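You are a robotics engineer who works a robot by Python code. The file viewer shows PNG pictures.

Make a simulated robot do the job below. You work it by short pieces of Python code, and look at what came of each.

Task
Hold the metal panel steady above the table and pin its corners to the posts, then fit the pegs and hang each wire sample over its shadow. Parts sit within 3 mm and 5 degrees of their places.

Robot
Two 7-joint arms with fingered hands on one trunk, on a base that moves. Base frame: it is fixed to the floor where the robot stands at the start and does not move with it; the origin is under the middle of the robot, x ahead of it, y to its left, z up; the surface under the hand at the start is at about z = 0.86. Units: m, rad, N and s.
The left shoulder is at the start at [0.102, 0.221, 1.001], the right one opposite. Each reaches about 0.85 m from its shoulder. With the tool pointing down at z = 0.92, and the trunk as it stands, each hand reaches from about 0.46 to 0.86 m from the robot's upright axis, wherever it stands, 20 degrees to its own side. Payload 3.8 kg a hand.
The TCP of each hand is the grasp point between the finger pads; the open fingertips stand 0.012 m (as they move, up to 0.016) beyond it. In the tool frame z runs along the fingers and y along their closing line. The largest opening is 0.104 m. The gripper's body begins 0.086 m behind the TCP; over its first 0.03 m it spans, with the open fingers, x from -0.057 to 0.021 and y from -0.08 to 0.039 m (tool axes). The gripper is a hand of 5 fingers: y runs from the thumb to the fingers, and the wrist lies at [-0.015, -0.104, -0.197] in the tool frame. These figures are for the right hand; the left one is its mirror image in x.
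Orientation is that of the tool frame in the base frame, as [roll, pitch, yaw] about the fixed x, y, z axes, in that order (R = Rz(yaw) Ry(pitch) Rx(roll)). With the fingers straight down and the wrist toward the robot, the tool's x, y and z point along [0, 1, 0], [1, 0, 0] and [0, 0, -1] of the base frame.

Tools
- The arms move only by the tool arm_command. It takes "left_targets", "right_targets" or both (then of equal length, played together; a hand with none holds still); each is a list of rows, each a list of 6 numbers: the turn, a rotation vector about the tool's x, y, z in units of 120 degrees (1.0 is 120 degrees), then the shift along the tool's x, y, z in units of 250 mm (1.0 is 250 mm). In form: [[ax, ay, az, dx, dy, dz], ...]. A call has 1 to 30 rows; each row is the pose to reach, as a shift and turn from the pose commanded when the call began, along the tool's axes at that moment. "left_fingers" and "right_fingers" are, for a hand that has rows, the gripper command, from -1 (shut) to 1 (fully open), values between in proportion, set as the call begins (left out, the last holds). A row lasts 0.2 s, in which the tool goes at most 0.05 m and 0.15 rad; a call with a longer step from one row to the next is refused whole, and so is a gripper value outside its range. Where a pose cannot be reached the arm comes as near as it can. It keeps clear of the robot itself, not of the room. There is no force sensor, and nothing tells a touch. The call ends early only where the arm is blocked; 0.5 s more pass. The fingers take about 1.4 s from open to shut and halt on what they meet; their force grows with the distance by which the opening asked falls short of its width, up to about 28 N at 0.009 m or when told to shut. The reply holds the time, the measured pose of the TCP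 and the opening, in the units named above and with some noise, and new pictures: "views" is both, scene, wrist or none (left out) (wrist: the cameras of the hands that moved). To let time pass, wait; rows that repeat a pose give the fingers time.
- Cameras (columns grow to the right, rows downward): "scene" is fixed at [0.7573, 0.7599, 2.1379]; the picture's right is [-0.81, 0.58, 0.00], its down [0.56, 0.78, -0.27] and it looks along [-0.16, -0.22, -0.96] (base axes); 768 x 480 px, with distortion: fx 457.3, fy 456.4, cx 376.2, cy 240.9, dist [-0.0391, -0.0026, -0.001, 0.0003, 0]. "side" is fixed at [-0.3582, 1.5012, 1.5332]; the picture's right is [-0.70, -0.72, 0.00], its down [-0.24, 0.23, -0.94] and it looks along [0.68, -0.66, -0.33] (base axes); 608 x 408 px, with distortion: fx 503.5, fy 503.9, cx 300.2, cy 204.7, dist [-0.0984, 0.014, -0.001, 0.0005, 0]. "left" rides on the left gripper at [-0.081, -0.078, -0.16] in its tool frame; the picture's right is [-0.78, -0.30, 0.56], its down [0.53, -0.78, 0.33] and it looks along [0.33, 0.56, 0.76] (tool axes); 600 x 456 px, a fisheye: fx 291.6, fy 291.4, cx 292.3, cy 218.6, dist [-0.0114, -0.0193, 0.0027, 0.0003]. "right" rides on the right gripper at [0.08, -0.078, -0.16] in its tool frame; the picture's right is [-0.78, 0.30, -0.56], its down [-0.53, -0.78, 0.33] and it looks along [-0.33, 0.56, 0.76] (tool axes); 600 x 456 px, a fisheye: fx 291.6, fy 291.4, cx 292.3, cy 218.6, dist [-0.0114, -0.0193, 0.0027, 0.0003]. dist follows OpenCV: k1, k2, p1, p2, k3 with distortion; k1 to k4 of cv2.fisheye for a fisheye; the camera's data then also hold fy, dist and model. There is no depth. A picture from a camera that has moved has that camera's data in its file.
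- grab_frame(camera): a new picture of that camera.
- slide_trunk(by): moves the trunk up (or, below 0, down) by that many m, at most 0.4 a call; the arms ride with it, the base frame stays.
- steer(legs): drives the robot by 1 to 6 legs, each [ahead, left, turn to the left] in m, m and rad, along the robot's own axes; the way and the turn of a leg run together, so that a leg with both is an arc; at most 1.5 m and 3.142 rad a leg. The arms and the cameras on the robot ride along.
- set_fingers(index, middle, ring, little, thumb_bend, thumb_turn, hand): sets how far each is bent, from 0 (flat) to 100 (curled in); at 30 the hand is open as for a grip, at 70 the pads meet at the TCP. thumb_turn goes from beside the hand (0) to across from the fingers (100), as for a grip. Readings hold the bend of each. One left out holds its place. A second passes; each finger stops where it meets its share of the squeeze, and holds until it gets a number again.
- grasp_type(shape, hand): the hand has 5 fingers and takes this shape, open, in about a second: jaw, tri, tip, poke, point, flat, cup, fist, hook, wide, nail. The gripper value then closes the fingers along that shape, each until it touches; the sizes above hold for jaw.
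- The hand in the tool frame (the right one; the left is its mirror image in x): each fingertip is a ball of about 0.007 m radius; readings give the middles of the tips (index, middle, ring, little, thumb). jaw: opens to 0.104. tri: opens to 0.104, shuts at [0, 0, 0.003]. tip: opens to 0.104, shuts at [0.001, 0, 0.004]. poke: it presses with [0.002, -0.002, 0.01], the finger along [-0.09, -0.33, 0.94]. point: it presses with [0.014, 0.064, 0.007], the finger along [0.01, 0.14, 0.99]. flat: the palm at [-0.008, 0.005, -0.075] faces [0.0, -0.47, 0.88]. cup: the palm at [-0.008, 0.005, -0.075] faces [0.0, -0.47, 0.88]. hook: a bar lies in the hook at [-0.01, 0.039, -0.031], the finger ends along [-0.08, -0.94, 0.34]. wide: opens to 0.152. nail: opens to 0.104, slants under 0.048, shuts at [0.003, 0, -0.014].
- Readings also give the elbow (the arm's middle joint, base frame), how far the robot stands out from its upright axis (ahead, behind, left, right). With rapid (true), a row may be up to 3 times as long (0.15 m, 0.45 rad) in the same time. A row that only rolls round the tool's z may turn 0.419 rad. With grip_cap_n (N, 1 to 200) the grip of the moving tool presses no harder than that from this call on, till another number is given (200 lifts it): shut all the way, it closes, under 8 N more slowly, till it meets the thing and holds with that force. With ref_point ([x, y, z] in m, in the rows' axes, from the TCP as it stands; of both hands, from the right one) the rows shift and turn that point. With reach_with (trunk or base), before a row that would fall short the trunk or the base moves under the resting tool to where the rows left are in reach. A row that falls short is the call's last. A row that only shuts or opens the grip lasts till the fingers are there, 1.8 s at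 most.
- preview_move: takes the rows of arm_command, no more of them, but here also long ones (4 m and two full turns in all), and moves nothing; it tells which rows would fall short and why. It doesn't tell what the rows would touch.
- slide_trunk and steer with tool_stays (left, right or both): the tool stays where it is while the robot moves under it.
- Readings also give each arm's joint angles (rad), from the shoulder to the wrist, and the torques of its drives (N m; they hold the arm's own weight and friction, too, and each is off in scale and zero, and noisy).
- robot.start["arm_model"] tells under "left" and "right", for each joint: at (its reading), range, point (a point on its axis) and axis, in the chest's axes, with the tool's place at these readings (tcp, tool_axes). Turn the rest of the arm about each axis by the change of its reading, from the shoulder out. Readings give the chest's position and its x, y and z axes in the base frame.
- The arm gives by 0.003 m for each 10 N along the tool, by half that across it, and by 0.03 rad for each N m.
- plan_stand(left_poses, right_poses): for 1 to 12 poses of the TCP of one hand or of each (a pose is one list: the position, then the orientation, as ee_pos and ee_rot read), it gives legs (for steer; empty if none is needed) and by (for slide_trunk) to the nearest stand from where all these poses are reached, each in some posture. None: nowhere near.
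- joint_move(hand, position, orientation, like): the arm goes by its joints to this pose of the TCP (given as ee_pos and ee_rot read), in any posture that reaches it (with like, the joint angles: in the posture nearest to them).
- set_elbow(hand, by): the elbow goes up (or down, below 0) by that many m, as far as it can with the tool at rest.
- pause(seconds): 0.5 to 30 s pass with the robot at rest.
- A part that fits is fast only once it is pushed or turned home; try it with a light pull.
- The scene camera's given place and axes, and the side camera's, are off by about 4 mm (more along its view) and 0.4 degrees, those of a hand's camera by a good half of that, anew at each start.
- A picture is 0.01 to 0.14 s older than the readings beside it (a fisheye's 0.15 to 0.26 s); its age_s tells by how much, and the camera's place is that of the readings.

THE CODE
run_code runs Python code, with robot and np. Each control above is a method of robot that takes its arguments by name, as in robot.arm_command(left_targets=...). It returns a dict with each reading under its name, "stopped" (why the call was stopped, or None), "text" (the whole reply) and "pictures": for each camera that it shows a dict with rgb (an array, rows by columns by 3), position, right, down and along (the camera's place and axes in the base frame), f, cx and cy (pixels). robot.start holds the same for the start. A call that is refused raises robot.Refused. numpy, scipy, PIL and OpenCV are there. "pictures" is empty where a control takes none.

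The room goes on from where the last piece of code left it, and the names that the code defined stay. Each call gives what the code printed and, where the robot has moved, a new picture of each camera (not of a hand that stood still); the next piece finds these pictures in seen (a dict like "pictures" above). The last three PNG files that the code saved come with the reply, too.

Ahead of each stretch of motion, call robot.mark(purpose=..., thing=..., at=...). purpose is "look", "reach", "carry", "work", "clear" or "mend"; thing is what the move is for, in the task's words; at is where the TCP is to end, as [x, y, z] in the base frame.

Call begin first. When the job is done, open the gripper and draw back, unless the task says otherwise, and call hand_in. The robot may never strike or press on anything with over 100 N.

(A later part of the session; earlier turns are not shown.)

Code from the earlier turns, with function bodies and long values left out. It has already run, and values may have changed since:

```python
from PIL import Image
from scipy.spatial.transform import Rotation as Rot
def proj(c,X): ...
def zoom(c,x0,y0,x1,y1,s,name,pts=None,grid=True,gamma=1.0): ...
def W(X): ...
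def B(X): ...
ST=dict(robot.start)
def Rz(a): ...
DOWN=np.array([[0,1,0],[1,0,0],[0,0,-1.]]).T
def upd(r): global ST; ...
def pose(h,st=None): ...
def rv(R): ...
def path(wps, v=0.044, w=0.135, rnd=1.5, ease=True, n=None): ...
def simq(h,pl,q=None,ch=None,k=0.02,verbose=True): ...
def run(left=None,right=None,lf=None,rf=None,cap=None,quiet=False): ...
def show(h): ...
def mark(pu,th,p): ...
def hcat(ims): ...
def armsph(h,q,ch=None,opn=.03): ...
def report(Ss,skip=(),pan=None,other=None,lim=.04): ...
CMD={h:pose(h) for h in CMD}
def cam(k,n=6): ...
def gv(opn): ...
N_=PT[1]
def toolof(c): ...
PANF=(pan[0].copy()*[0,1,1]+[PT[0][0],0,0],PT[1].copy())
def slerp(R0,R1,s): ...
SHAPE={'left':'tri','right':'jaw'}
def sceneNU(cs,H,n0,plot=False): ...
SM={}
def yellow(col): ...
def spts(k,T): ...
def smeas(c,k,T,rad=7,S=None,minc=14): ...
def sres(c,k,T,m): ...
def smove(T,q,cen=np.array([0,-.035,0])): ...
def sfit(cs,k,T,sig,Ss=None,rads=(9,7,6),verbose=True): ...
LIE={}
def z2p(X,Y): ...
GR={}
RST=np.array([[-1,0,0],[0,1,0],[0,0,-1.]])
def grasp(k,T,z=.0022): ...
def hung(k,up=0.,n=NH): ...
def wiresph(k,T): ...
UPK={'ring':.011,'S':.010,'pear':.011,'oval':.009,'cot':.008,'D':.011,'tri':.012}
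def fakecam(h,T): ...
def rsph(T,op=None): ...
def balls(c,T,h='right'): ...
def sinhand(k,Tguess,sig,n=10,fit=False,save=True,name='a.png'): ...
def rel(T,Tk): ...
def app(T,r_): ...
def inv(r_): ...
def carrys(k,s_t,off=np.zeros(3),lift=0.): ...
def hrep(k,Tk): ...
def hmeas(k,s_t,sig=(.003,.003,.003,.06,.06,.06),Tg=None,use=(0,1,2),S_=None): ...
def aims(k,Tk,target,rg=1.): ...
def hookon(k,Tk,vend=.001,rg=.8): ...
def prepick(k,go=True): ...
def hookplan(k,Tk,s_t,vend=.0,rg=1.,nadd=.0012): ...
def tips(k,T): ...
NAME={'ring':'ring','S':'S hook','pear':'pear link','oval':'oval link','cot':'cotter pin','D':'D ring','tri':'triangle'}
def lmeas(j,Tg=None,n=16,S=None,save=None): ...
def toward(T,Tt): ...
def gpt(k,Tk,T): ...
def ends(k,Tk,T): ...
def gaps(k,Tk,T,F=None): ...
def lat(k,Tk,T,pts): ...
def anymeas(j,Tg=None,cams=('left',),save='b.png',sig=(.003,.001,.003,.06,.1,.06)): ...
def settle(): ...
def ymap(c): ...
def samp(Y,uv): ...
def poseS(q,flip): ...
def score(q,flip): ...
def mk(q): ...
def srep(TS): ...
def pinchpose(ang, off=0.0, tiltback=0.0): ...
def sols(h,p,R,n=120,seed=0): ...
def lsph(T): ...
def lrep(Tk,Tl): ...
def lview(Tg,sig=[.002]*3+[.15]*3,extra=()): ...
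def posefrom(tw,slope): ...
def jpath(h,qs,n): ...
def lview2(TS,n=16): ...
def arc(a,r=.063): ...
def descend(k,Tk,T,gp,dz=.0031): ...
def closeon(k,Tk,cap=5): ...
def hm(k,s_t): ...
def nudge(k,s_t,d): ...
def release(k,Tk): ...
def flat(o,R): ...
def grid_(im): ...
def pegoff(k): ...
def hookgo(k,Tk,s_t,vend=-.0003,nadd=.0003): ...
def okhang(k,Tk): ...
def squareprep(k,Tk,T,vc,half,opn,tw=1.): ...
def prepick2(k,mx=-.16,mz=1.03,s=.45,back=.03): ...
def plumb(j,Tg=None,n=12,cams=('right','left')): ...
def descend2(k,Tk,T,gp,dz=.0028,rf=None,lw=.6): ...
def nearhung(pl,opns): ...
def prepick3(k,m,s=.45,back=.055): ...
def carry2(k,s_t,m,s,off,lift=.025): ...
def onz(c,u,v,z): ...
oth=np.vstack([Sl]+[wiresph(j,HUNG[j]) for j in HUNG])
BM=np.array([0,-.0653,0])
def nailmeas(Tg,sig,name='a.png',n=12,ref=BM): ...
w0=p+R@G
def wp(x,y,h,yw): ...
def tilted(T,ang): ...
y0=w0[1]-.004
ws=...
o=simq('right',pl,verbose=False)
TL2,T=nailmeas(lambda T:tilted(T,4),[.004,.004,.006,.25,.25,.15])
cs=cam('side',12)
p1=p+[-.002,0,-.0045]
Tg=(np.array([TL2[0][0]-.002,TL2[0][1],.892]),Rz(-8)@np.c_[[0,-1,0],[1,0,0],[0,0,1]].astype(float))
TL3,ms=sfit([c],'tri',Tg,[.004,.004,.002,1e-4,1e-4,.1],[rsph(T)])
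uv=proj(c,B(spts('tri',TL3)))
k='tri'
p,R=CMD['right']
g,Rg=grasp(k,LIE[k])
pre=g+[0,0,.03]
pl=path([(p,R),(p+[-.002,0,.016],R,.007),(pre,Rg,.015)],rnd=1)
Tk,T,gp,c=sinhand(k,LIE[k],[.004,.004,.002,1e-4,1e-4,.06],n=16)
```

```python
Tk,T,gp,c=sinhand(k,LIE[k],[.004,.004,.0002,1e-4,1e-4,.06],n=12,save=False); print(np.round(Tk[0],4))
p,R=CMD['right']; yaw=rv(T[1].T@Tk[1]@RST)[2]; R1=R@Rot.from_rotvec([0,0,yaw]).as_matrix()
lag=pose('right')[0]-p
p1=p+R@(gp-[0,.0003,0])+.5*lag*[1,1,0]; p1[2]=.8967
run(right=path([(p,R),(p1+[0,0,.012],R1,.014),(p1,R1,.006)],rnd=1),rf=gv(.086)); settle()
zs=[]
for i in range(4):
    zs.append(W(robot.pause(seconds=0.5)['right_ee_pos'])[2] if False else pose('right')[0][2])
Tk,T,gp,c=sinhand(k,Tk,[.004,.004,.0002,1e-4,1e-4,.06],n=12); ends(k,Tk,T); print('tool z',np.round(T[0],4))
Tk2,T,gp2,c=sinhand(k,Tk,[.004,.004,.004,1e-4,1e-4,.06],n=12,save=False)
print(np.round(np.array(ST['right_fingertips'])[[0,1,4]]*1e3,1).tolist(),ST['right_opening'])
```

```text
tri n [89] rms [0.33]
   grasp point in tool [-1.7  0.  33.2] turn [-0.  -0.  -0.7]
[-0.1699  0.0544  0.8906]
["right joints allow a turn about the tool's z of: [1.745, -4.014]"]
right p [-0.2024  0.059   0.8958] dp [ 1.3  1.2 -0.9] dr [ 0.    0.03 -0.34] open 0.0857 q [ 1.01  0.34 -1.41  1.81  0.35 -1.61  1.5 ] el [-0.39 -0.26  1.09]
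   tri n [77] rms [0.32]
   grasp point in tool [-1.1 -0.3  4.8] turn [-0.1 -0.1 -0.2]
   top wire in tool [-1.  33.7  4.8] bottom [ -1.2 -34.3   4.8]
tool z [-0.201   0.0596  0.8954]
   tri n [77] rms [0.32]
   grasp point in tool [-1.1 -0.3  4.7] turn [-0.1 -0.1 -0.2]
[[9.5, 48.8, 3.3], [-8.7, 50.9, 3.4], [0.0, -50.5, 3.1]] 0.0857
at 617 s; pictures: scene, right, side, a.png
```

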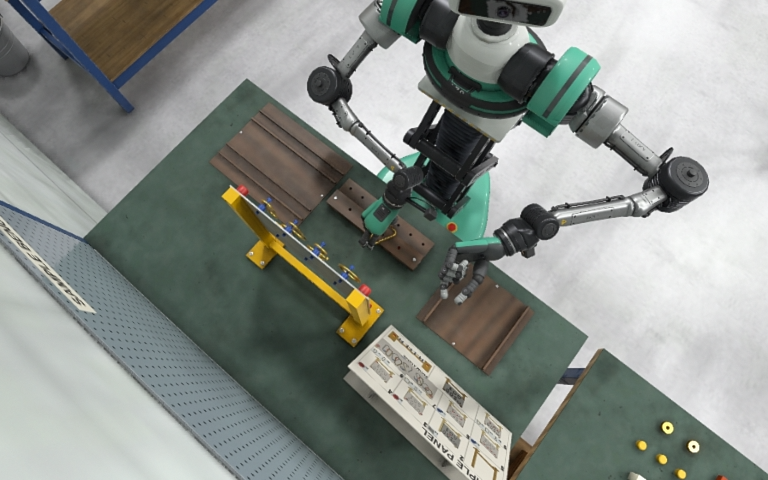

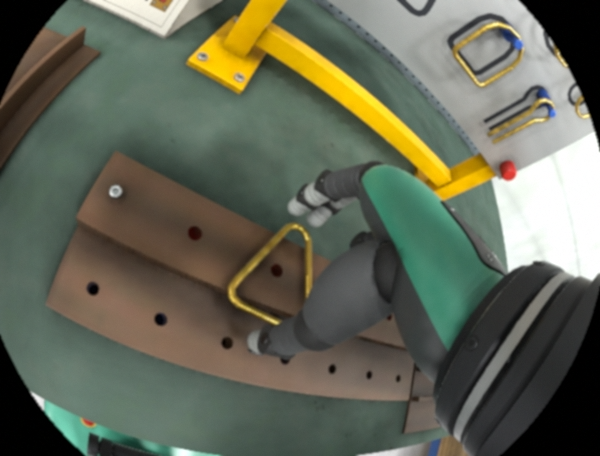

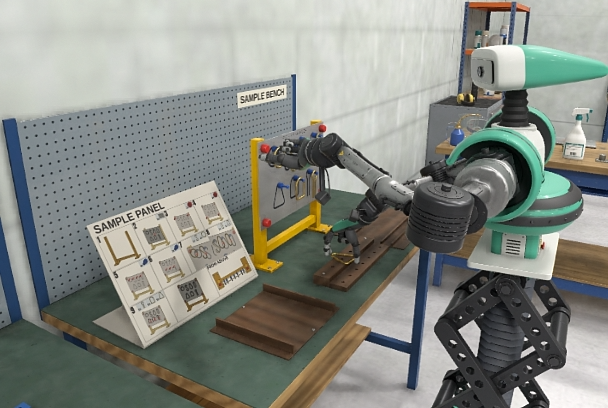

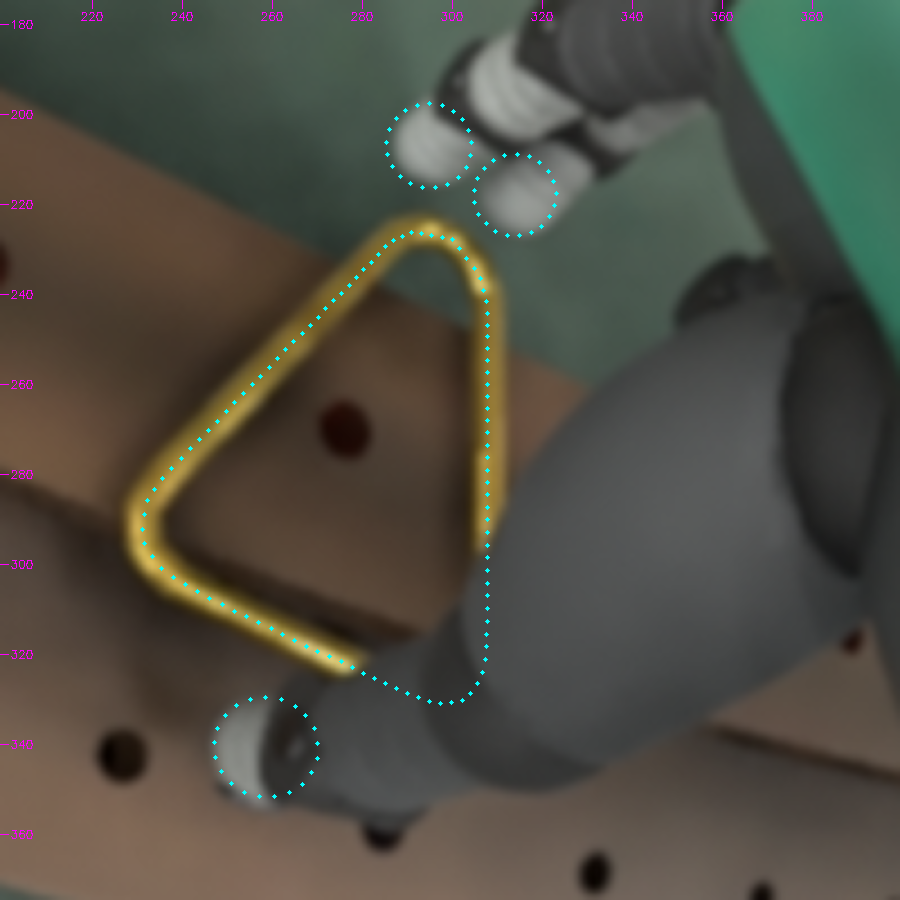

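```python
p,R=CMD['right']; p1=p+R@np.array([-.0007,0,.0007])
run(right=[(p1,R)],quiet=True)
Tk,T,gp,c=closeon(k,Tk)
uv0=proj(c,B(spts(k,Tk))); c0=c
upd(robot.pause(seconds=1.0))
Tk,T,gp,c=sinhand(k,Tk,[.003,.003,.003,.06,.06,.06],name='b.png'); ends(k,Tk,T)
print(np.round(np.array(ST['right_fingertips'])[[0,1,4]]*1e3,1).tolist(),ST['right_opening'],'shift px',np.round((proj(c,B(spts(k,Tk)))-uv0)[[0,40,65,85]],2).tolist())
```

```text
["right joints allow a turn about the tool's z of: [1.745, -4.014]"]
["right joints allow a turn about the tool's z of: [1.745, -4.014]"]
right p [-0.2025  0.0574  0.8955] dp [ 1.2  0.4 -0.5] dr [ 0.    0.03 -0.34] open 0.0682 q [ 1.    0.34 -1.41  1.81  0.35 -1.61  1.5 ] el [-0.39 -0.26  1.08]
[[9.3, 41.6, 2.9], [-8.2, 39.4, 5.2], [0.4, -42.8, 2.5]] 0.0679
   tri n [75] rms [0.24]
   grasp point in tool [ 1.  -0.3  4.1] turn [ 0.4  0.3 -0.9]
   top wire in tool [ 1.5 33.7  4.3] bottom [  0.5 -34.2   3.9]
   tri n [75] rms [0.24]
   grasp point in tool [ 1.1 -0.3  4. ] turn [ 0.4  0.4 -0.8]
   top wire in tool [ 1.6 33.7  4.2] bottom [  0.6 -34.3   3.7]
[[9.3, 41.6, 2.9], [-8.2, 39.4, 5.2], [0.4, -42.8, 2.5]] 0.0679 shift px [[0.02, -0.03], [-0.0, 0.04], [-0.01, -0.02], [0.02, -0.05]]
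at 621 s; pictures: scene, right, side, a.png, b.png
```

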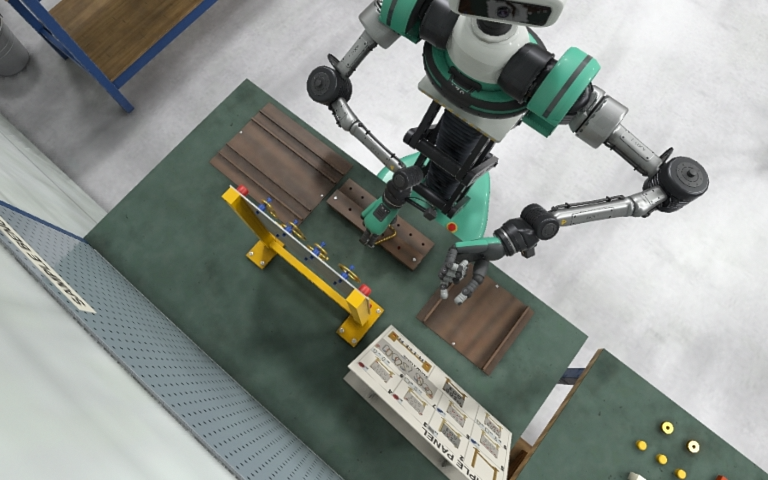

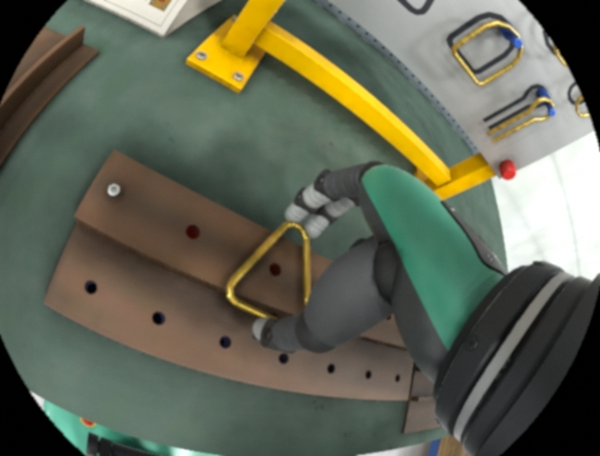

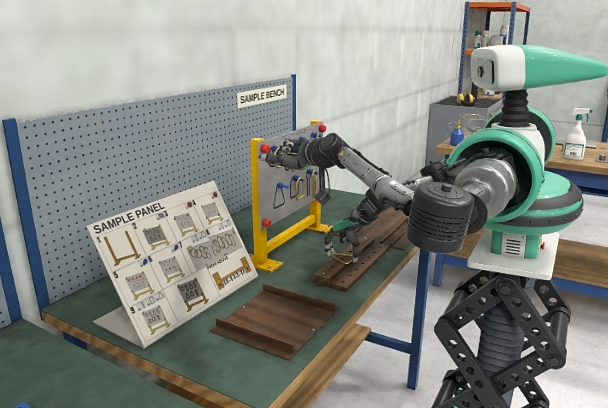

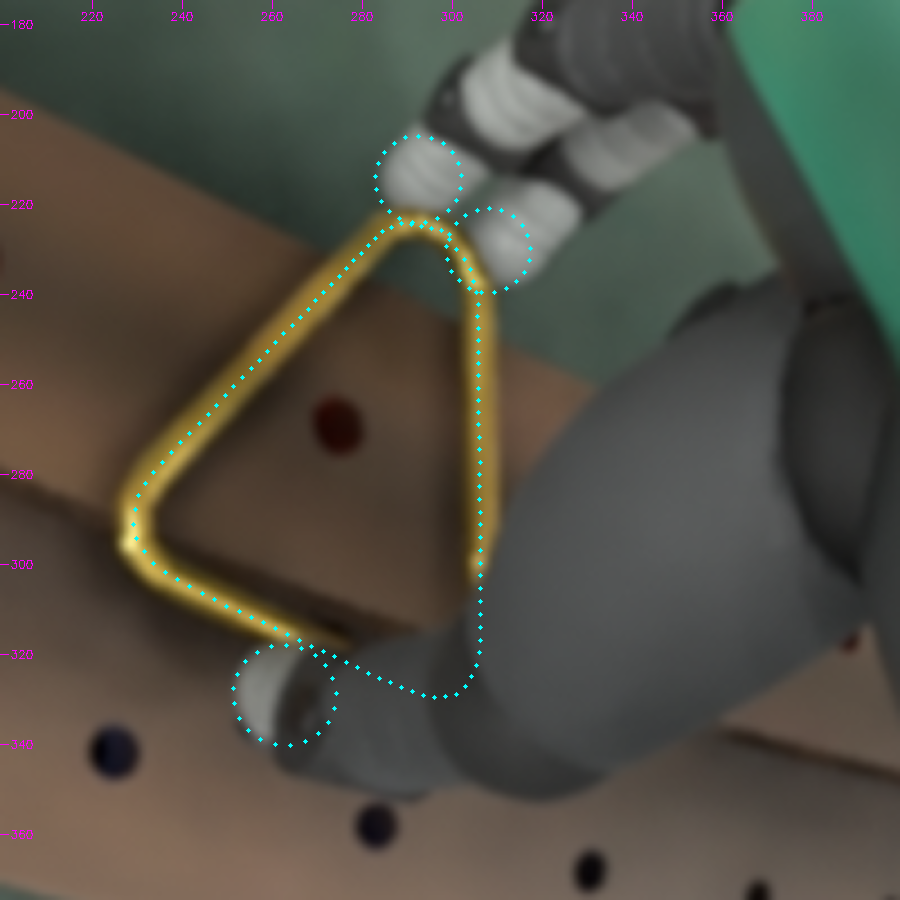

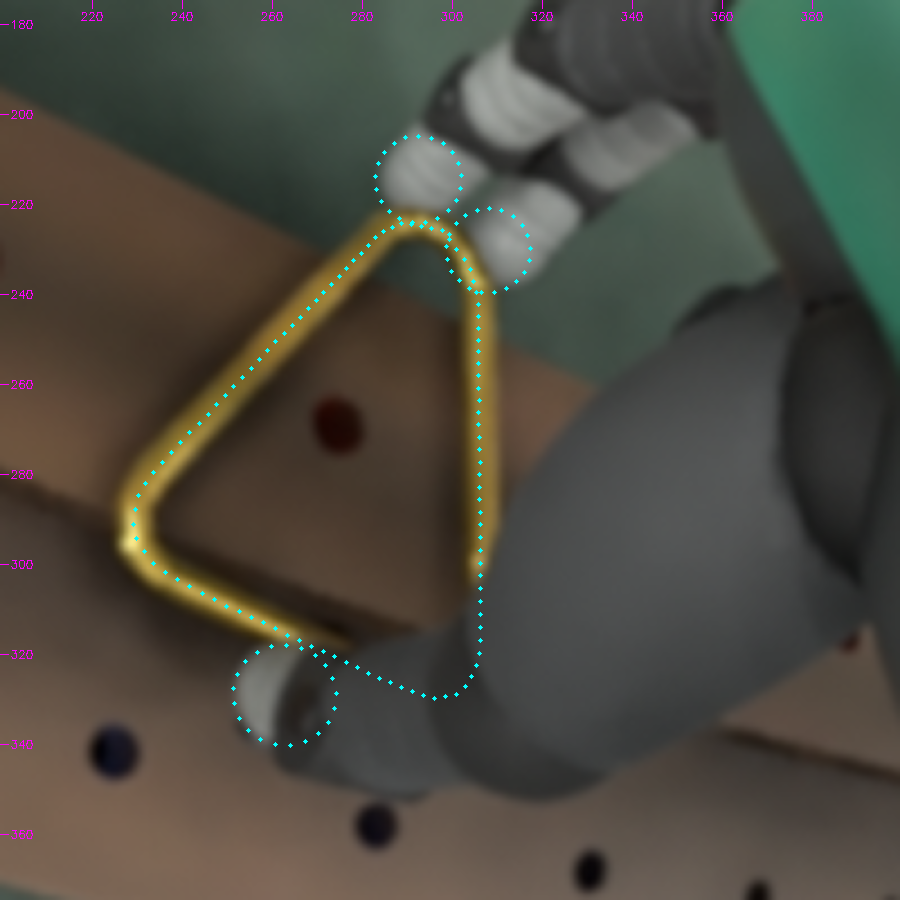

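```python
s_t=rel(T,Tk); uv0=proj(c,B(spts(k,Tk)))
mark('carry','wire sample (%s)'%NAME[k],app(hung(k),inv(s_t))[0])
p,R=CMD['right']; run(right=[(p+[0,0,.002],R),(p+[0,0,.007],R)],quiet=True); settle()
for i in range(2):
    Tk,T,gp,c=sinhand(k,lambda T:app(T,s_t),[.003,.003,.003,.06,.06,.06],n=8); ends(k,Tk,T)
    print(np.round(np.array(ST['right_fingertips'])[[0,1,4]]*1e3,1).tolist(),ST['right_opening'],'shift px',np.round((proj(c,B(spts(k,Tk)))-uv0)[[0,40,65,85]],2).tolist(),ST['clock'])
    if i==0: upd(robot.pause(seconds=1.5))
```

```text
["right joints allow a turn about the tool's z of: [1.745, -4.014]"]
   tri n [75] rms [0.21]
   grasp point in tool [ 1.  -0.2  4.4] turn [ 0.1  2.2 -1. ]
   top wire in tool [ 1.6 33.8  4.5] bottom [  0.4 -34.2   4.4]
[[9.3, 41.6, 2.9], [-8.2, 39.4, 5.2], [0.4, -42.8, 2.5]] 0.0678 shift px [[-0.16, -0.01], [-1.04, -0.1], [0.31, 0.04], [0.25, -0.07]] 622.0
   tri n [75] rms [0.21]
   grasp point in tool [ 1.  -0.2  4.5] turn [ 0.   2.1 -1. ]
   top wire in tool [ 1.5 33.8  4.5] bottom [  0.4 -34.2   4.5]
[[9.3, 41.6, 2.9], [-8.2, 39.4, 5.2], [0.4, -42.8, 2.5]] 0.0678 shift px [[-0.16, 0.01], [-1.05, -0.12], [0.27, 0.06], [0.22, -0.03]] 623.5
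at 624 s; pictures: scene, right, side, a.png
```

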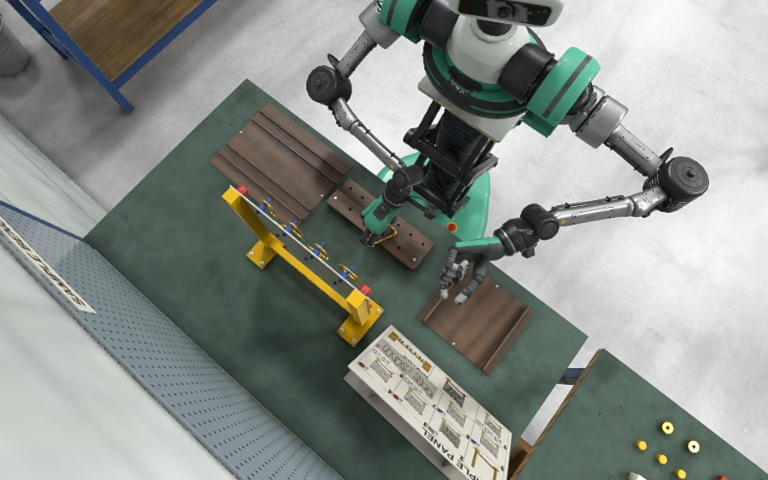

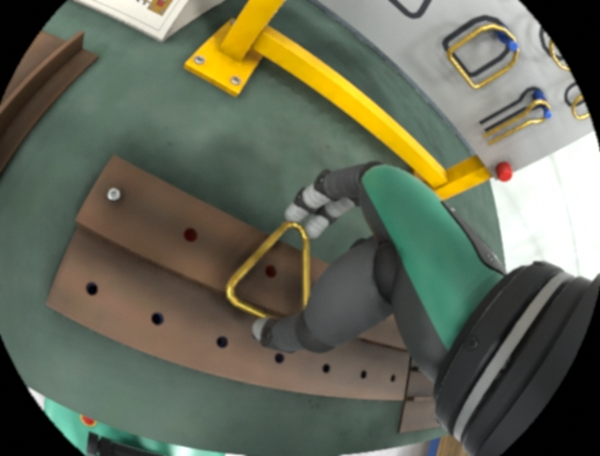

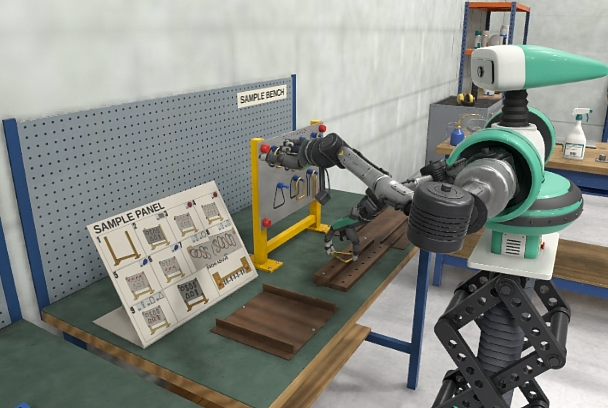

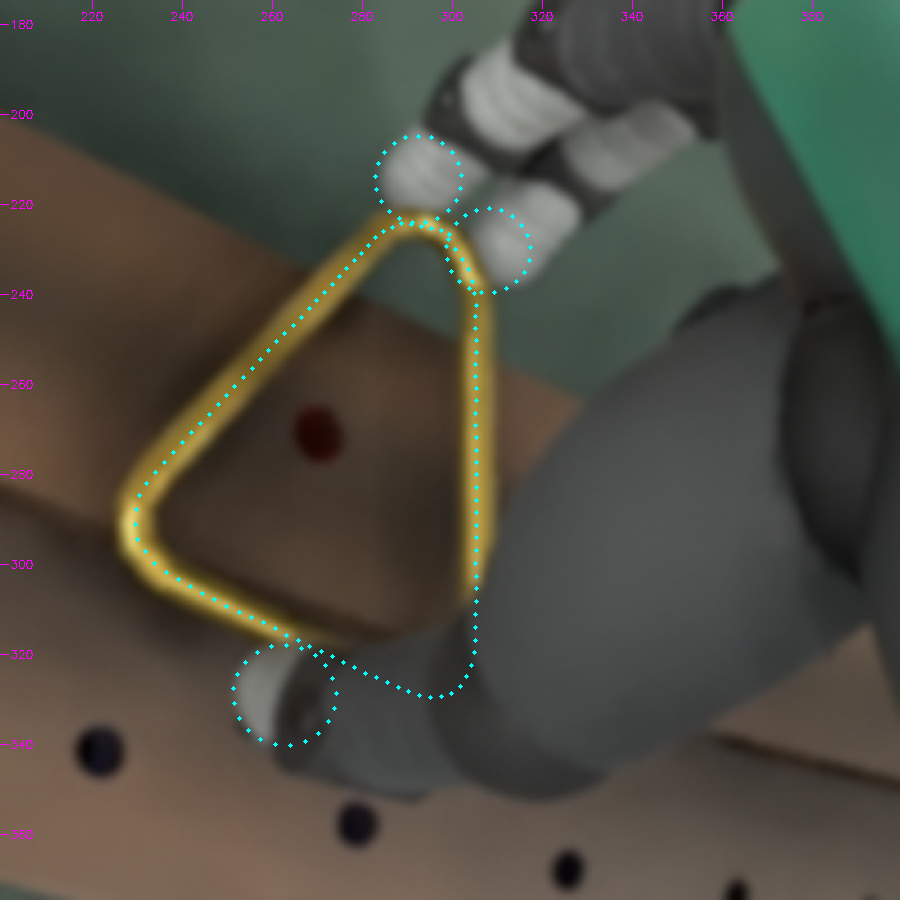

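```python
s_t=rel(T,Tk)
p,R=CMD['right']; pre,Rp_=app(hung(k,UPK[k],.05),inv(s_t)); pre=pre+N_@[0,-.001,.002]
m=np.array([-.145,.076,1.005])
pl=path([(p,R),(p+[0,0,.02],R,.015),(m,slerp(R,Rp_,.6)),(pre+N_[:,2]*.025,Rp_),(pre,Rp_,.02)],w=.115,rnd=2)
o=simq('right',pl,verbose=False); print(len(pl),'margin %.2f err %.4f'%(o[:,12].min(),o[:,7].max()))
report([np.r_[armsph('right',q[:7],opn=GR[k][1]),wiresph(k,app(pl_,s_t))] for q,pl_ in list(zip(o,pl))[2:]],pan=PANF,other=oth,lim=.04)
assert o[:,12].min()>.15
run(right=pl); settle()
print(np.round(np.array(ST['right_fingertips'])[[0,1,4]]*1e3,1).tolist(),ST['right_opening'])
Tk,T,s_t=hm(k,s_t); ends(k,Tk,T)
lag=pose('right')[0]-CMD['right'][0]-np.array([-.0003,0,.0004]); print(np.round(lag*1e3,1))
pl=hookplan(k,(Tk[0]-.75*lag,Tk[1]),s_t,vend=.0001,nadd=.0005)
nearhung(pl,(GR[k][1],GR[k][1]+.014))
```

```text
19 margin 0.32 err 0.0000
clear: {'peg_trik': (17, 16), 'trayR': (28, 0), 'peg_tri': (36, 16), 'arm': (37, 16), 'trayB': (39, 15)}
["right joints allow a turn about the tool's z of: [1.396, -5.236]"]
right p [-0.0567  0.0887  1.0733] dp [ 0.3  0.8 -0.3] dr [-0.    0.07 -0.1 ] open 0.0679 q [ 1.14  0.1  -1.8   1.24 -1.07 -1.63  2.04] el [-0.37 -0.2   1.11]
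[[8.2, 34.6, 4.0], [-7.6, 34.3, 3.9], [-0.2, -34.6, 3.6]] 0.0539
  cam: pan 110 0.36 frame 42 0.79 [ 0.4 -1.1  1.1  2.4  1.4  0.3]
   tri n [0] rms [0]
   top off (u,v,n) [-1.5 12.5 47.9] turn (u,v,n) [-0.  -0.1  0. ]
   tri n [0, 9] rms [0, 0.25]
   top off (u,v,n) [ 5.3 12.4 57.1] turn (u,v,n) [ 4.3 -0.5 -6.8]
   in hand [-5.7 31.  -4.3] [-4.2  1.8  5.9]
   top wire in tool [-5.9 33.7 -4.5] bottom [  1.1 -33.7   0.3]
[ 0.9  0.8 -0.9]
6 rows, margin 0.43 err 0.0000 q end [ 1.07  0.12 -1.66  1.18 -1.16 -1.4   1.97]
clear: {'peg_tri': (-2, 5), 'peg_trik': (-1, 5), 'panel': (8, 5), 'arm': (27, 3), 'trayR': (28, 5)}
  tip 0 [-14.2   1.4  12. ]
  tip 1 [ 1.5  2.7 12.5]
  tip 4 [  1.2 -66.4  17.7]
ring 0.073 [42. 34. 29. 31. 36. 39.]
ring 0.087 [36. 29. 23. 25. 30. 33.]
S 0.073 [34. 32. 27. 27. 30. 31.]
S 0.087 [31. 29. 26. 25. 27. 29.]
at 630 s; pictures: scene, right, side, a.png
```

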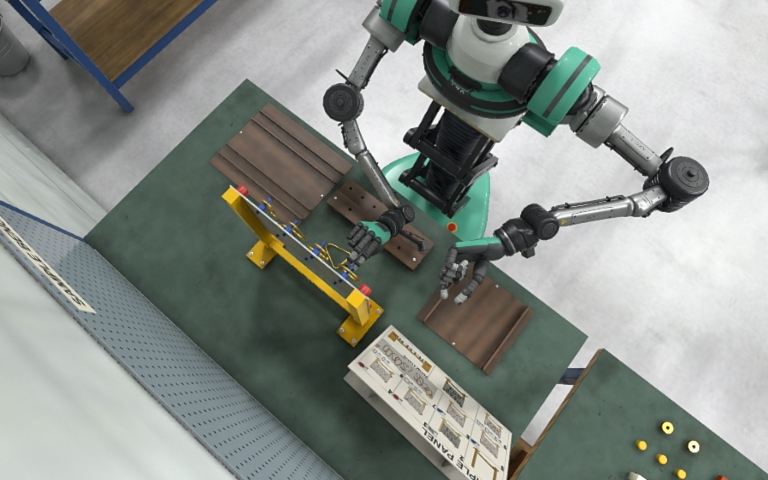

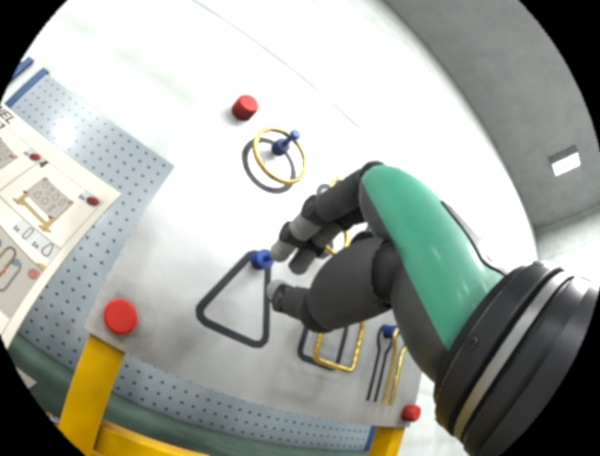

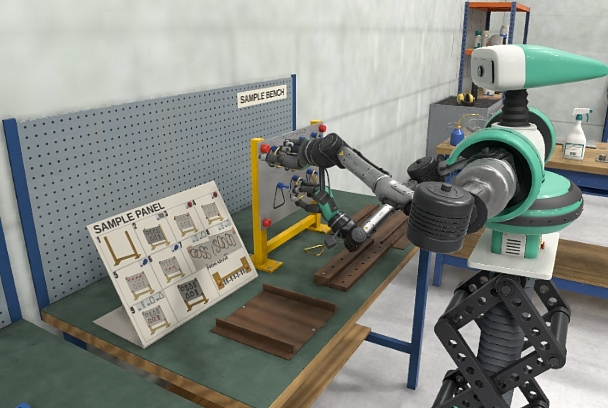

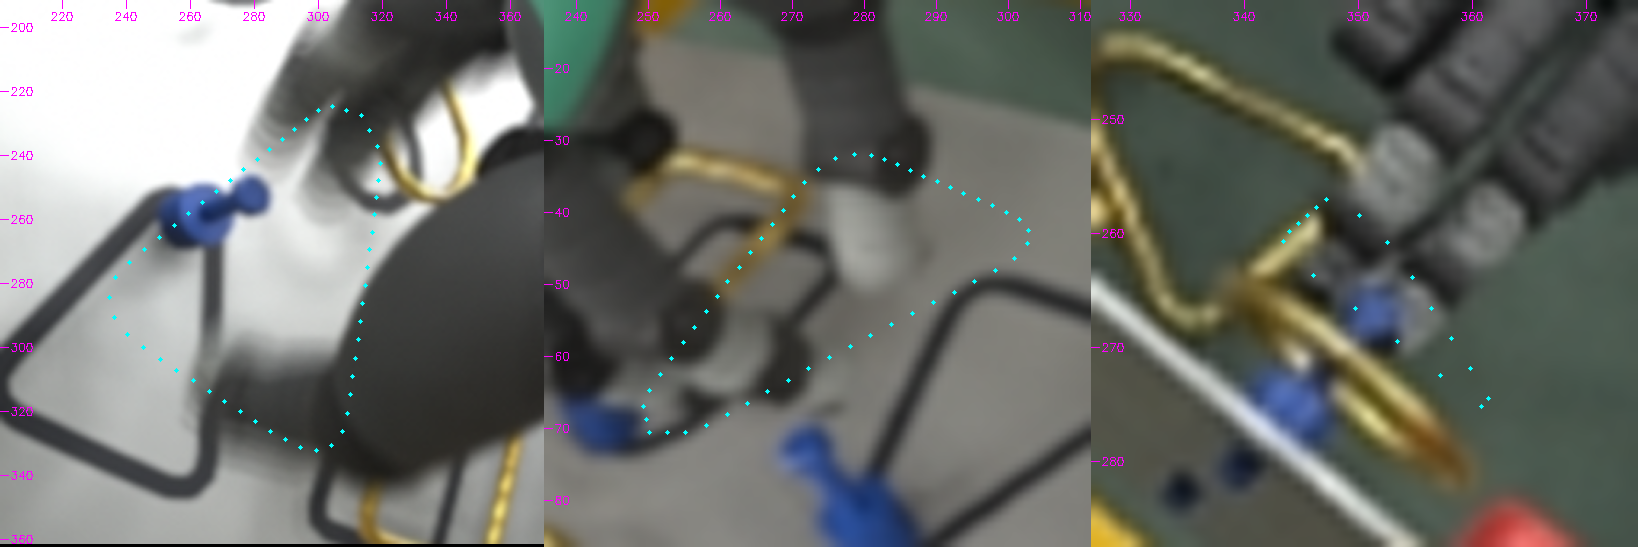

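```python
settle()
cs=cam('side',16); cc=cam('scene',16)
a=zoom(cs,290,230,345,270,14,None); b=zoom(cc,315,230,370,280,11.2,None)
Image.fromarray(hcat([a,b])).save('a.png')
pp=[onz(cc,*uv,.8625) for uv in ((327,243),(353,254),(335,268))]
for a in pp: print(np.round(a,4))
print([np.round(np.linalg.norm(pp[i]-pp[j])*1e3,1) for i,j in ((0,1),(0,2),(1,2))])
best=[]
for ia in range(3):
    ap=pp[ia]; mid=(pp[(ia+1)%3]+pp[(ia+2)%3])/2; y=(ap-mid)/np.linalg.norm(ap-mid); z=np.array([0,0,1.]); x=np.cross(y,z)
    T0=((ap+mid)/2+y*.030,np.c_[x,y,z])
    T1,ms=sfit([cs,cc],'tri',T0,[.01,.01,.0005,1e-4,1e-4,.3],rads=(14,10,7,6))
    print(ia,np.round(T1[0],4),'apex dir',np.round(np.degrees(np.arctan2(T1[1][1,1],T1[1][0,1])),1)); best.append(T1)
for j in ('ring','D','cot'):
    try: plumb(j,cams=('right','left'))
    except Exception as e: print(j,e)
```

```text
[-0.0888 -0.0474  0.8625]
[-0.1111  0.0317  0.8625]
[-0.0473  0.0185  0.8625]
[np.float64(82.1), np.float64(77.8), np.float64(65.1)]
   tri n [66, 67] rms [0.27, 0.34]
0 [-0.0832 -0.0393  0.8633] apex dir -97.3
   tri n [74, 32] rms [0.7, 0.45]
1 [-0.1018  0.0334  0.8648] apex dir 125.7
   tri n [59, 37] rms [0.36, 0.21]
2 [-0.0369  0.0111  0.8638] apex dir 12.7
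   ring n [83] rms [0.33]
   top off (u,v,n) [-0.8  0.1 20. ] turn (u,v,n) [0.2 0.6 0. ]
   ring n [83, 79] rms [0.36, 0.28]
   top off (u,v,n) [-0.8 -0.5 20.7] turn (u,v,n) [ 0.2  0.8 -0. ]
   D n [40] rms [0.14]
   top off (u,v,n) [-0.4 -1.1 20.5] turn (u,v,n) [ 0.  -0.3  1.9]
   D n [40, 44] rms [0.14, 0.32]
   top off (u,v,n) [-2.1 -1.5 22.8] turn (u,v,n) [0.5 0.3 1.9]
   cot n [0] rms [0]
   top off (u,v,n) [ 0.  0. 21.] turn (u,v,n) [0. 0. 0.]
   cot n [0, 21] rms [0, 0.17]
   top off (u,v,n) [-1.  -1.4 22.9] turn (u,v,n) [0.  3.7 0.3]
at 631 s; pictures: scene, right, side, a.png
```

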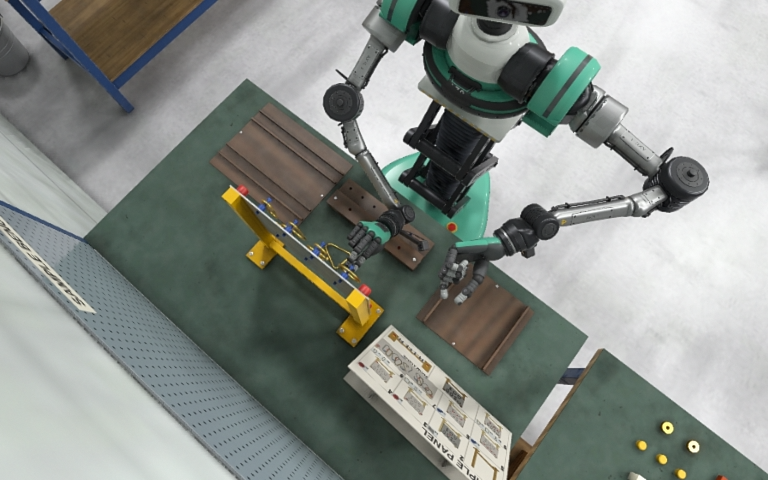

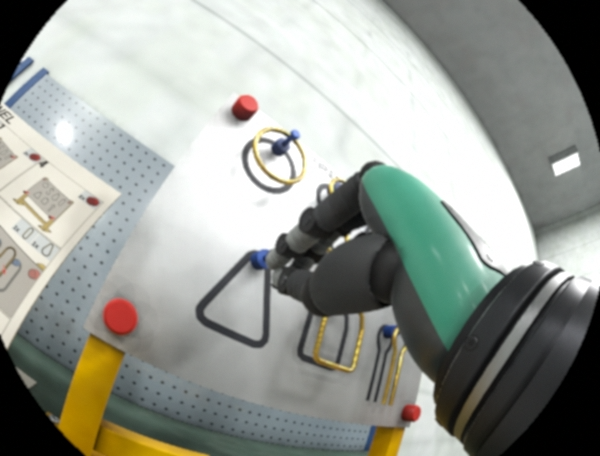

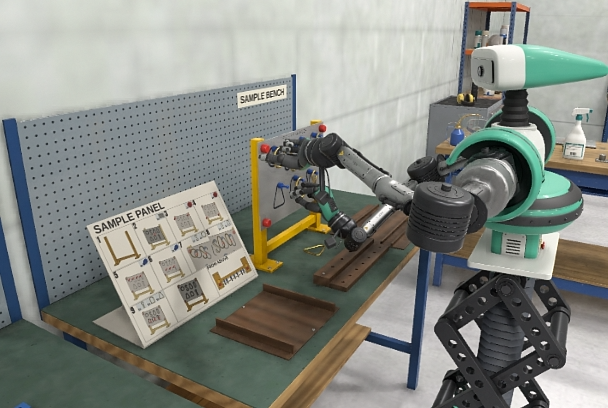

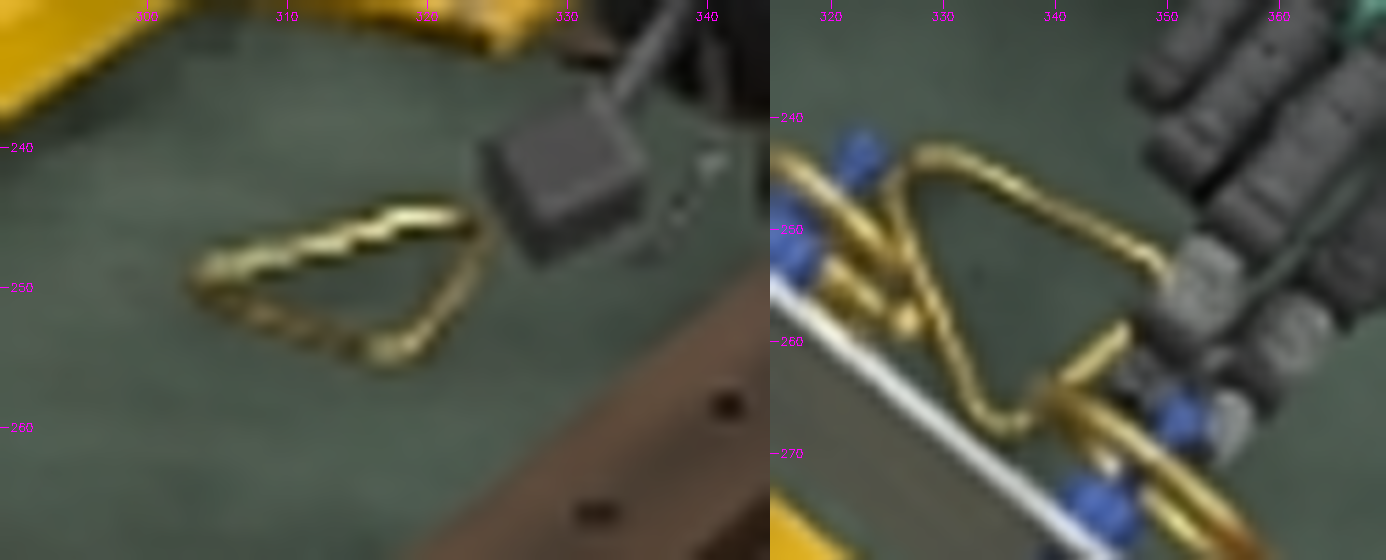

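```python
TL=best[0]
# left-side rod pinch: tool pose in the sample frame
a20=np.arctan2(.337,.942); dL=np.array([-.337,-.942,0]); dL/=np.linalg.norm(dL); nL=np.array([dL[1],-dL[0],0]); print(nL)
GL=np.array([-.0126,-.008,0])+dL*.024
i=np.argmin(np.linalg.norm(SM['tri'][0]-GL[:2],axis=1)); print(GL,SM['tri'][0][i-1:i+2])
PIT=np.radians(32); ez=np.array([0,0,1.])
ty=nL*np.cos(PIT)-ez*np.sin(PIT); tz=-nL*np.sin(PIT)-ez*np.cos(PIT); tx=np.cross(ty,tz); RSL=np.c_[tx,ty,tz]; print(np.round(RSL,2))
WZ=np.array([0,-.0005,.0035])   # wire in the tool frame
def rodgrasp(Ts): return Ts[0]+Ts[1]@(GL-RSL@WZ),Ts[1]@RSL
def flat(o,ad): 
    y=np.array([np.cos(np.radians(ad)),np.sin(np.radians(ad)),0]); return np.array(o,float),np.c_[np.cross(y,ez),y,ez]
q0=np.array([1.0,.34,-1.41,1.81,.35,-1.61,1.5])
for phi in (-15,0,15):
    Ts=flat([0,0,.8925],phi-70.3); g=Ts[0]+Ts[1]@GL; Ts=(Ts[0]+np.array([-.172,.02,.8925])-g,Ts[1])
    pg,Rg=rodgrasp(Ts); ph,Rh=rodgrasp(hung('tri',.012,.05)); pe,Re=rodgrasp(hung('tri'))
    pl=path([(np.array([-.2,.02,.93]),Rz(40)@DOWN),(pg+[0,0,.03],Rg),(pg,Rg)]); o1=simq('right',pl,q=q0,verbose=False)
    pl2=path([(pg,Rg),(pg+[0,0,.03],Rg),(np.array([-.14,.08,1.02]),slerp(Rg,Rh,.6)),(ph+N_[:,2]*.025,Rh),(ph,Rh),(pe,Re)]); o2=simq('right',pl2,q=o1[-1,:7],verbose=False)
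    print(phi,'pick',np.round(o1[-1,:7],2),'m %.2f'%o1[:,12].min(),'carry',len(pl2),'m %.2f err %.4f j6max %.2f'%(o2[:,12].min(),o2[:,7].max(),o2[:,5].max()),np.round(o2[-1,:7],2))
    report([armsph('right',o1[-1,:7],opn=.018)],pan=PANF,other=oth,lim=.04)
    report([armsph('right',q[:7],opn=.005) for q in o2[3:]],pan=PANF,other=oth,lim=.04)
print(np.round(pe,3))
```

```text
[-0.94156086  0.3368429   0.        ]
[-0.02068423 -0.03059746  0.        ] [[-0.02139459 -0.03253277]
 [-0.02072229 -0.0306444 ]
 [-0.02008805 -0.02874276]]
[[-0.34 -0.8   0.5 ]
 [-0.94  0.29 -0.18]
 [ 0.   -0.53 -0.85]]
-15 pick [ 1.18  0.32 -1.33  1.36  1.06 -1.54  1.26] m 0.43 carry 19 m 0.28 err 0.0000 j6max -1.35 [ 1.59 -0.02 -2.03  1.37 -0.08 -1.35  0.81]
clear: {'trayR': (4, 0), 'table': (14, 0)}
clear: {'panel': (8, 15), 'peg_tri': (14, 15), 'peg_trik': (16, 14), 'postL': (19, 15)}
0 pick [ 1.21  0.3  -1.36  1.33  1.1  -1.5   1.  ] m 0.48 carry 18 m 0.34 err 0.0000 j6max -1.34 [ 1.57 -0.   -1.99  1.37 -0.11 -1.34  0.79]
clear: {'trayR': (4, 0), 'table': (14, 0)}
clear: {'panel': (8, 14), 'peg_tri': (14, 14), 'peg_trik': (16, 13), 'postL': (19, 14)}
15 pick [ 1.24  0.29 -1.4   1.3   1.14 -1.46  0.74] m 0.53 carry 17 m 0.39 err 0.0000 j6max -1.34 [ 1.54  0.01 -1.96  1.37 -0.14 -1.34  0.76]
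clear: {'trayR': (4, 0), 'table': (14, 0)}
clear: {'panel': (8, 13), 'peg_tri': (14, 13), 'peg_trik': (16, 12), 'postL': (19, 13)}
[-0.024  0.111  1.064]
at 631 s; pictures: none, as the robot has not moved
```

```python
dR_=dL*[-1,1,1]; nR=nL*[-1,1,1]; GRt=np.array([.0126,-.008,0])+dR_*.027
def nailpose(Ts):
    yv=-(Ts[1]@nR); yaw=np.degrees(np.arctan2(yv[1],yv[0])); Rd=Rz(yaw)@DOWN
    return Ts[0]+Ts[1]@GRt-Rd@np.array([.0038,-.0015,0]),Rd,yaw
g,Rd,yaw=nailpose(TL); print(np.round(g,4),yaw)
p,R=CMD['right']; pre=np.array([g[0],g[1],.91])
pl=path([(p,R),(p+[-.035,0,0],R,.03),(np.array([-.12,.045,1.0]),slerp(R,Rd,.55)),(pre+[-.005,0,.03],Rd),(pre,Rd,.03)])
o=simq('right',pl,verbose=False); print(len(pl),o[:,12].min())
report([armsph('right',q[:7],opn=.02) for q in o[1:]],pan=PANF,other=oth,lim=.06)
report([armsph('right',o[-1,:7],opn=.104)],pan=PANF,other=oth,lim=.06)
mark('mend','wire sample (%s)'%NAME['tri'],[g[0],g[1],.853])
run(right=pl)
r=upd(robot.grasp_type(shape='nail',hand='right')); SHAPE['right']='nail'; settle()
c=cam('right',12); T=toolof(c)
TL,ms=sfit([c],'tri',(np.r_[TL[0][:2],.8625],TL[1]),[.005,.005,.001,1e-4,1e-4,.1],[rsph(T)],rads=(14,9,7,6))
print(np.round(TL[0],4),np.round(np.degrees(np.arctan2(TL[1][1,1],TL[1][0,1])),1))
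uv=proj(c,B(spts('tri',TL))); u,v=uv.mean(0)
zoom(c,u-90,v-90,u+110,v+110,4.5,'a.png',np.r_[uv[::2],balls(c,T)])
```

```text
[-0.0981 -0.0068  0.8633] 12.339352738492176
16 0.3617018060041557
clear: {'table': (36, 14), 'peg_trik': (41, 0), 'arm': (41, 12), 'trayB': (42, 0), 'trayR': (46, 0), 'panel': (48, 14), 'bar': (54, 14)}
clear: {'trayR': (21, 0), 'bar': (24, 0), 'table': (36, 0), 'panel': (39, 0), 'arm': (47, 0)}
["right joints allow a turn about the tool's z of: [1.92, -1.92]"]
right p [-0.0974 -0.0064  0.9099] dp [ 0.8  0.4 -0.1] dr [ 0.02 -0.09  0.03] open 0.0002 q [ 1.27  0.54 -1.53  1.62  0.7  -1.07  1.06] el [-0.37 -0.32  1.16]
   tri n [106] rms [0.16]
[-0.0833 -0.0408  0.8626] -97.7
at 636 s; pictures: scene, right, side, a.png
```

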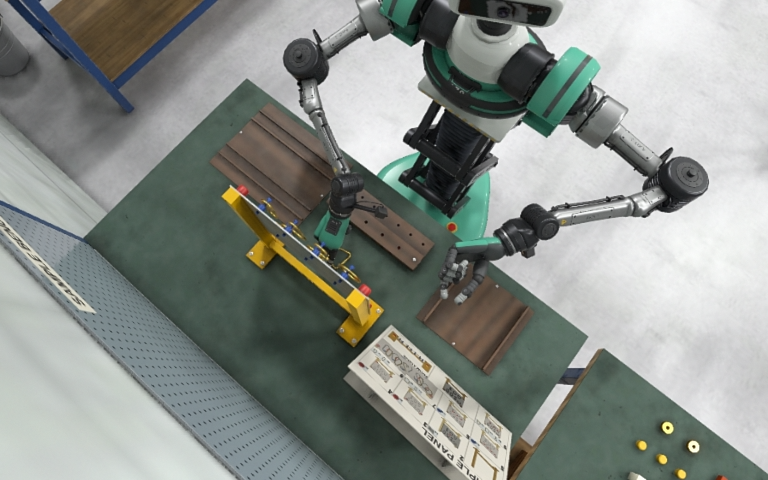

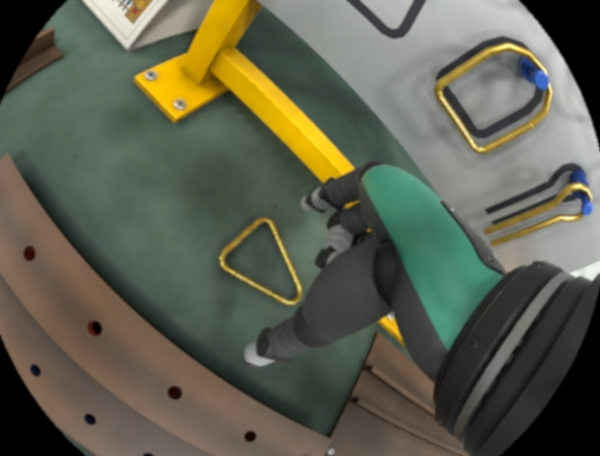

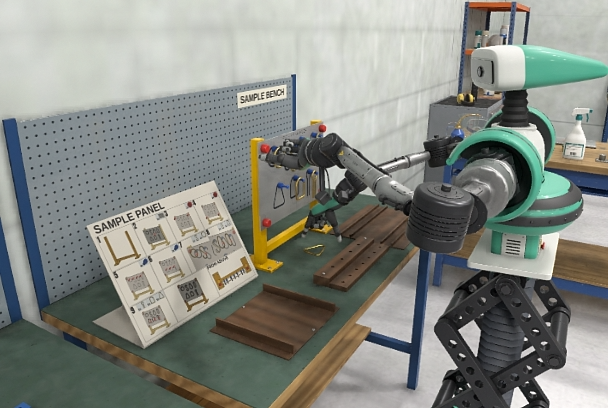

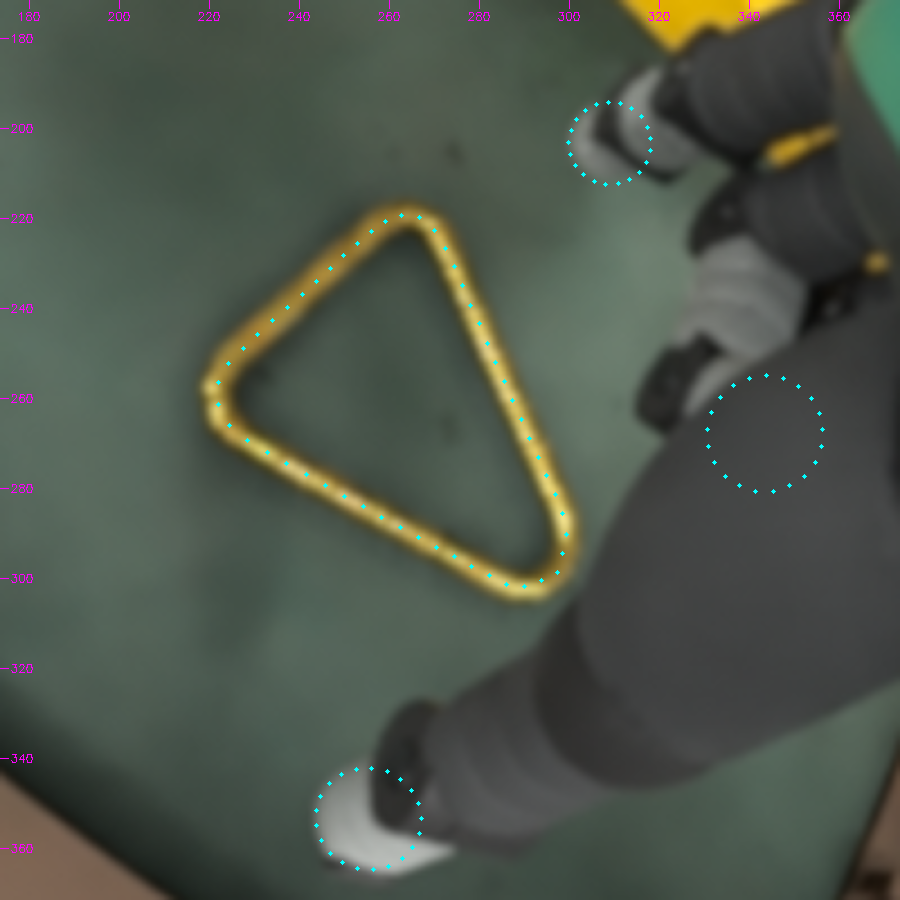

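```python
g,Rd,yaw=nailpose(TL); p,R=CMD['right']; lag=pose('right')[0]-p
p1=g-.6*lag; p1[2]=.8520
pl=path([(p,R),(p1+[0,0,.020],Rd,.0045),(p1+[0,0,.006],Rd,.006),(p1,Rd,.004)],rnd=1); print(len(pl))
run(right=pl,rf=gv(.015)); settle()
TL1,T=nailmeas(TL,[.004,.004,.001,1e-4,1e-4,.1],ref=GRt); print(np.round(TL1[0],4))
```

```text
14
["right joints allow a turn about the tool's z of: [1.745, -1.745]"]
right p [-0.0974 -0.0099  0.8537] dp [ 1.2 -1.4  1.7] dr [-0.14 -0.18 -0.17] open 0.0141 q [ 1.18  0.5  -1.55  1.52  0.61 -0.98  1.09] el [-0.38 -0.31  1.13]
tips [[3.0, 14.3, -13.8], [1.4, -14.8, -15.0]] 0.0149
   tri n [51] rms [0.39]
ref in tool [ 4.7 -3.  -9.7] COM [ 0.3 18.5 -9.7] normal in tool [ 0.002  0.003 -1.   ] apex dir -109.6
[-0.084  -0.0401  0.8618]
at 640 s; pictures: scene, right, side, a.png
```

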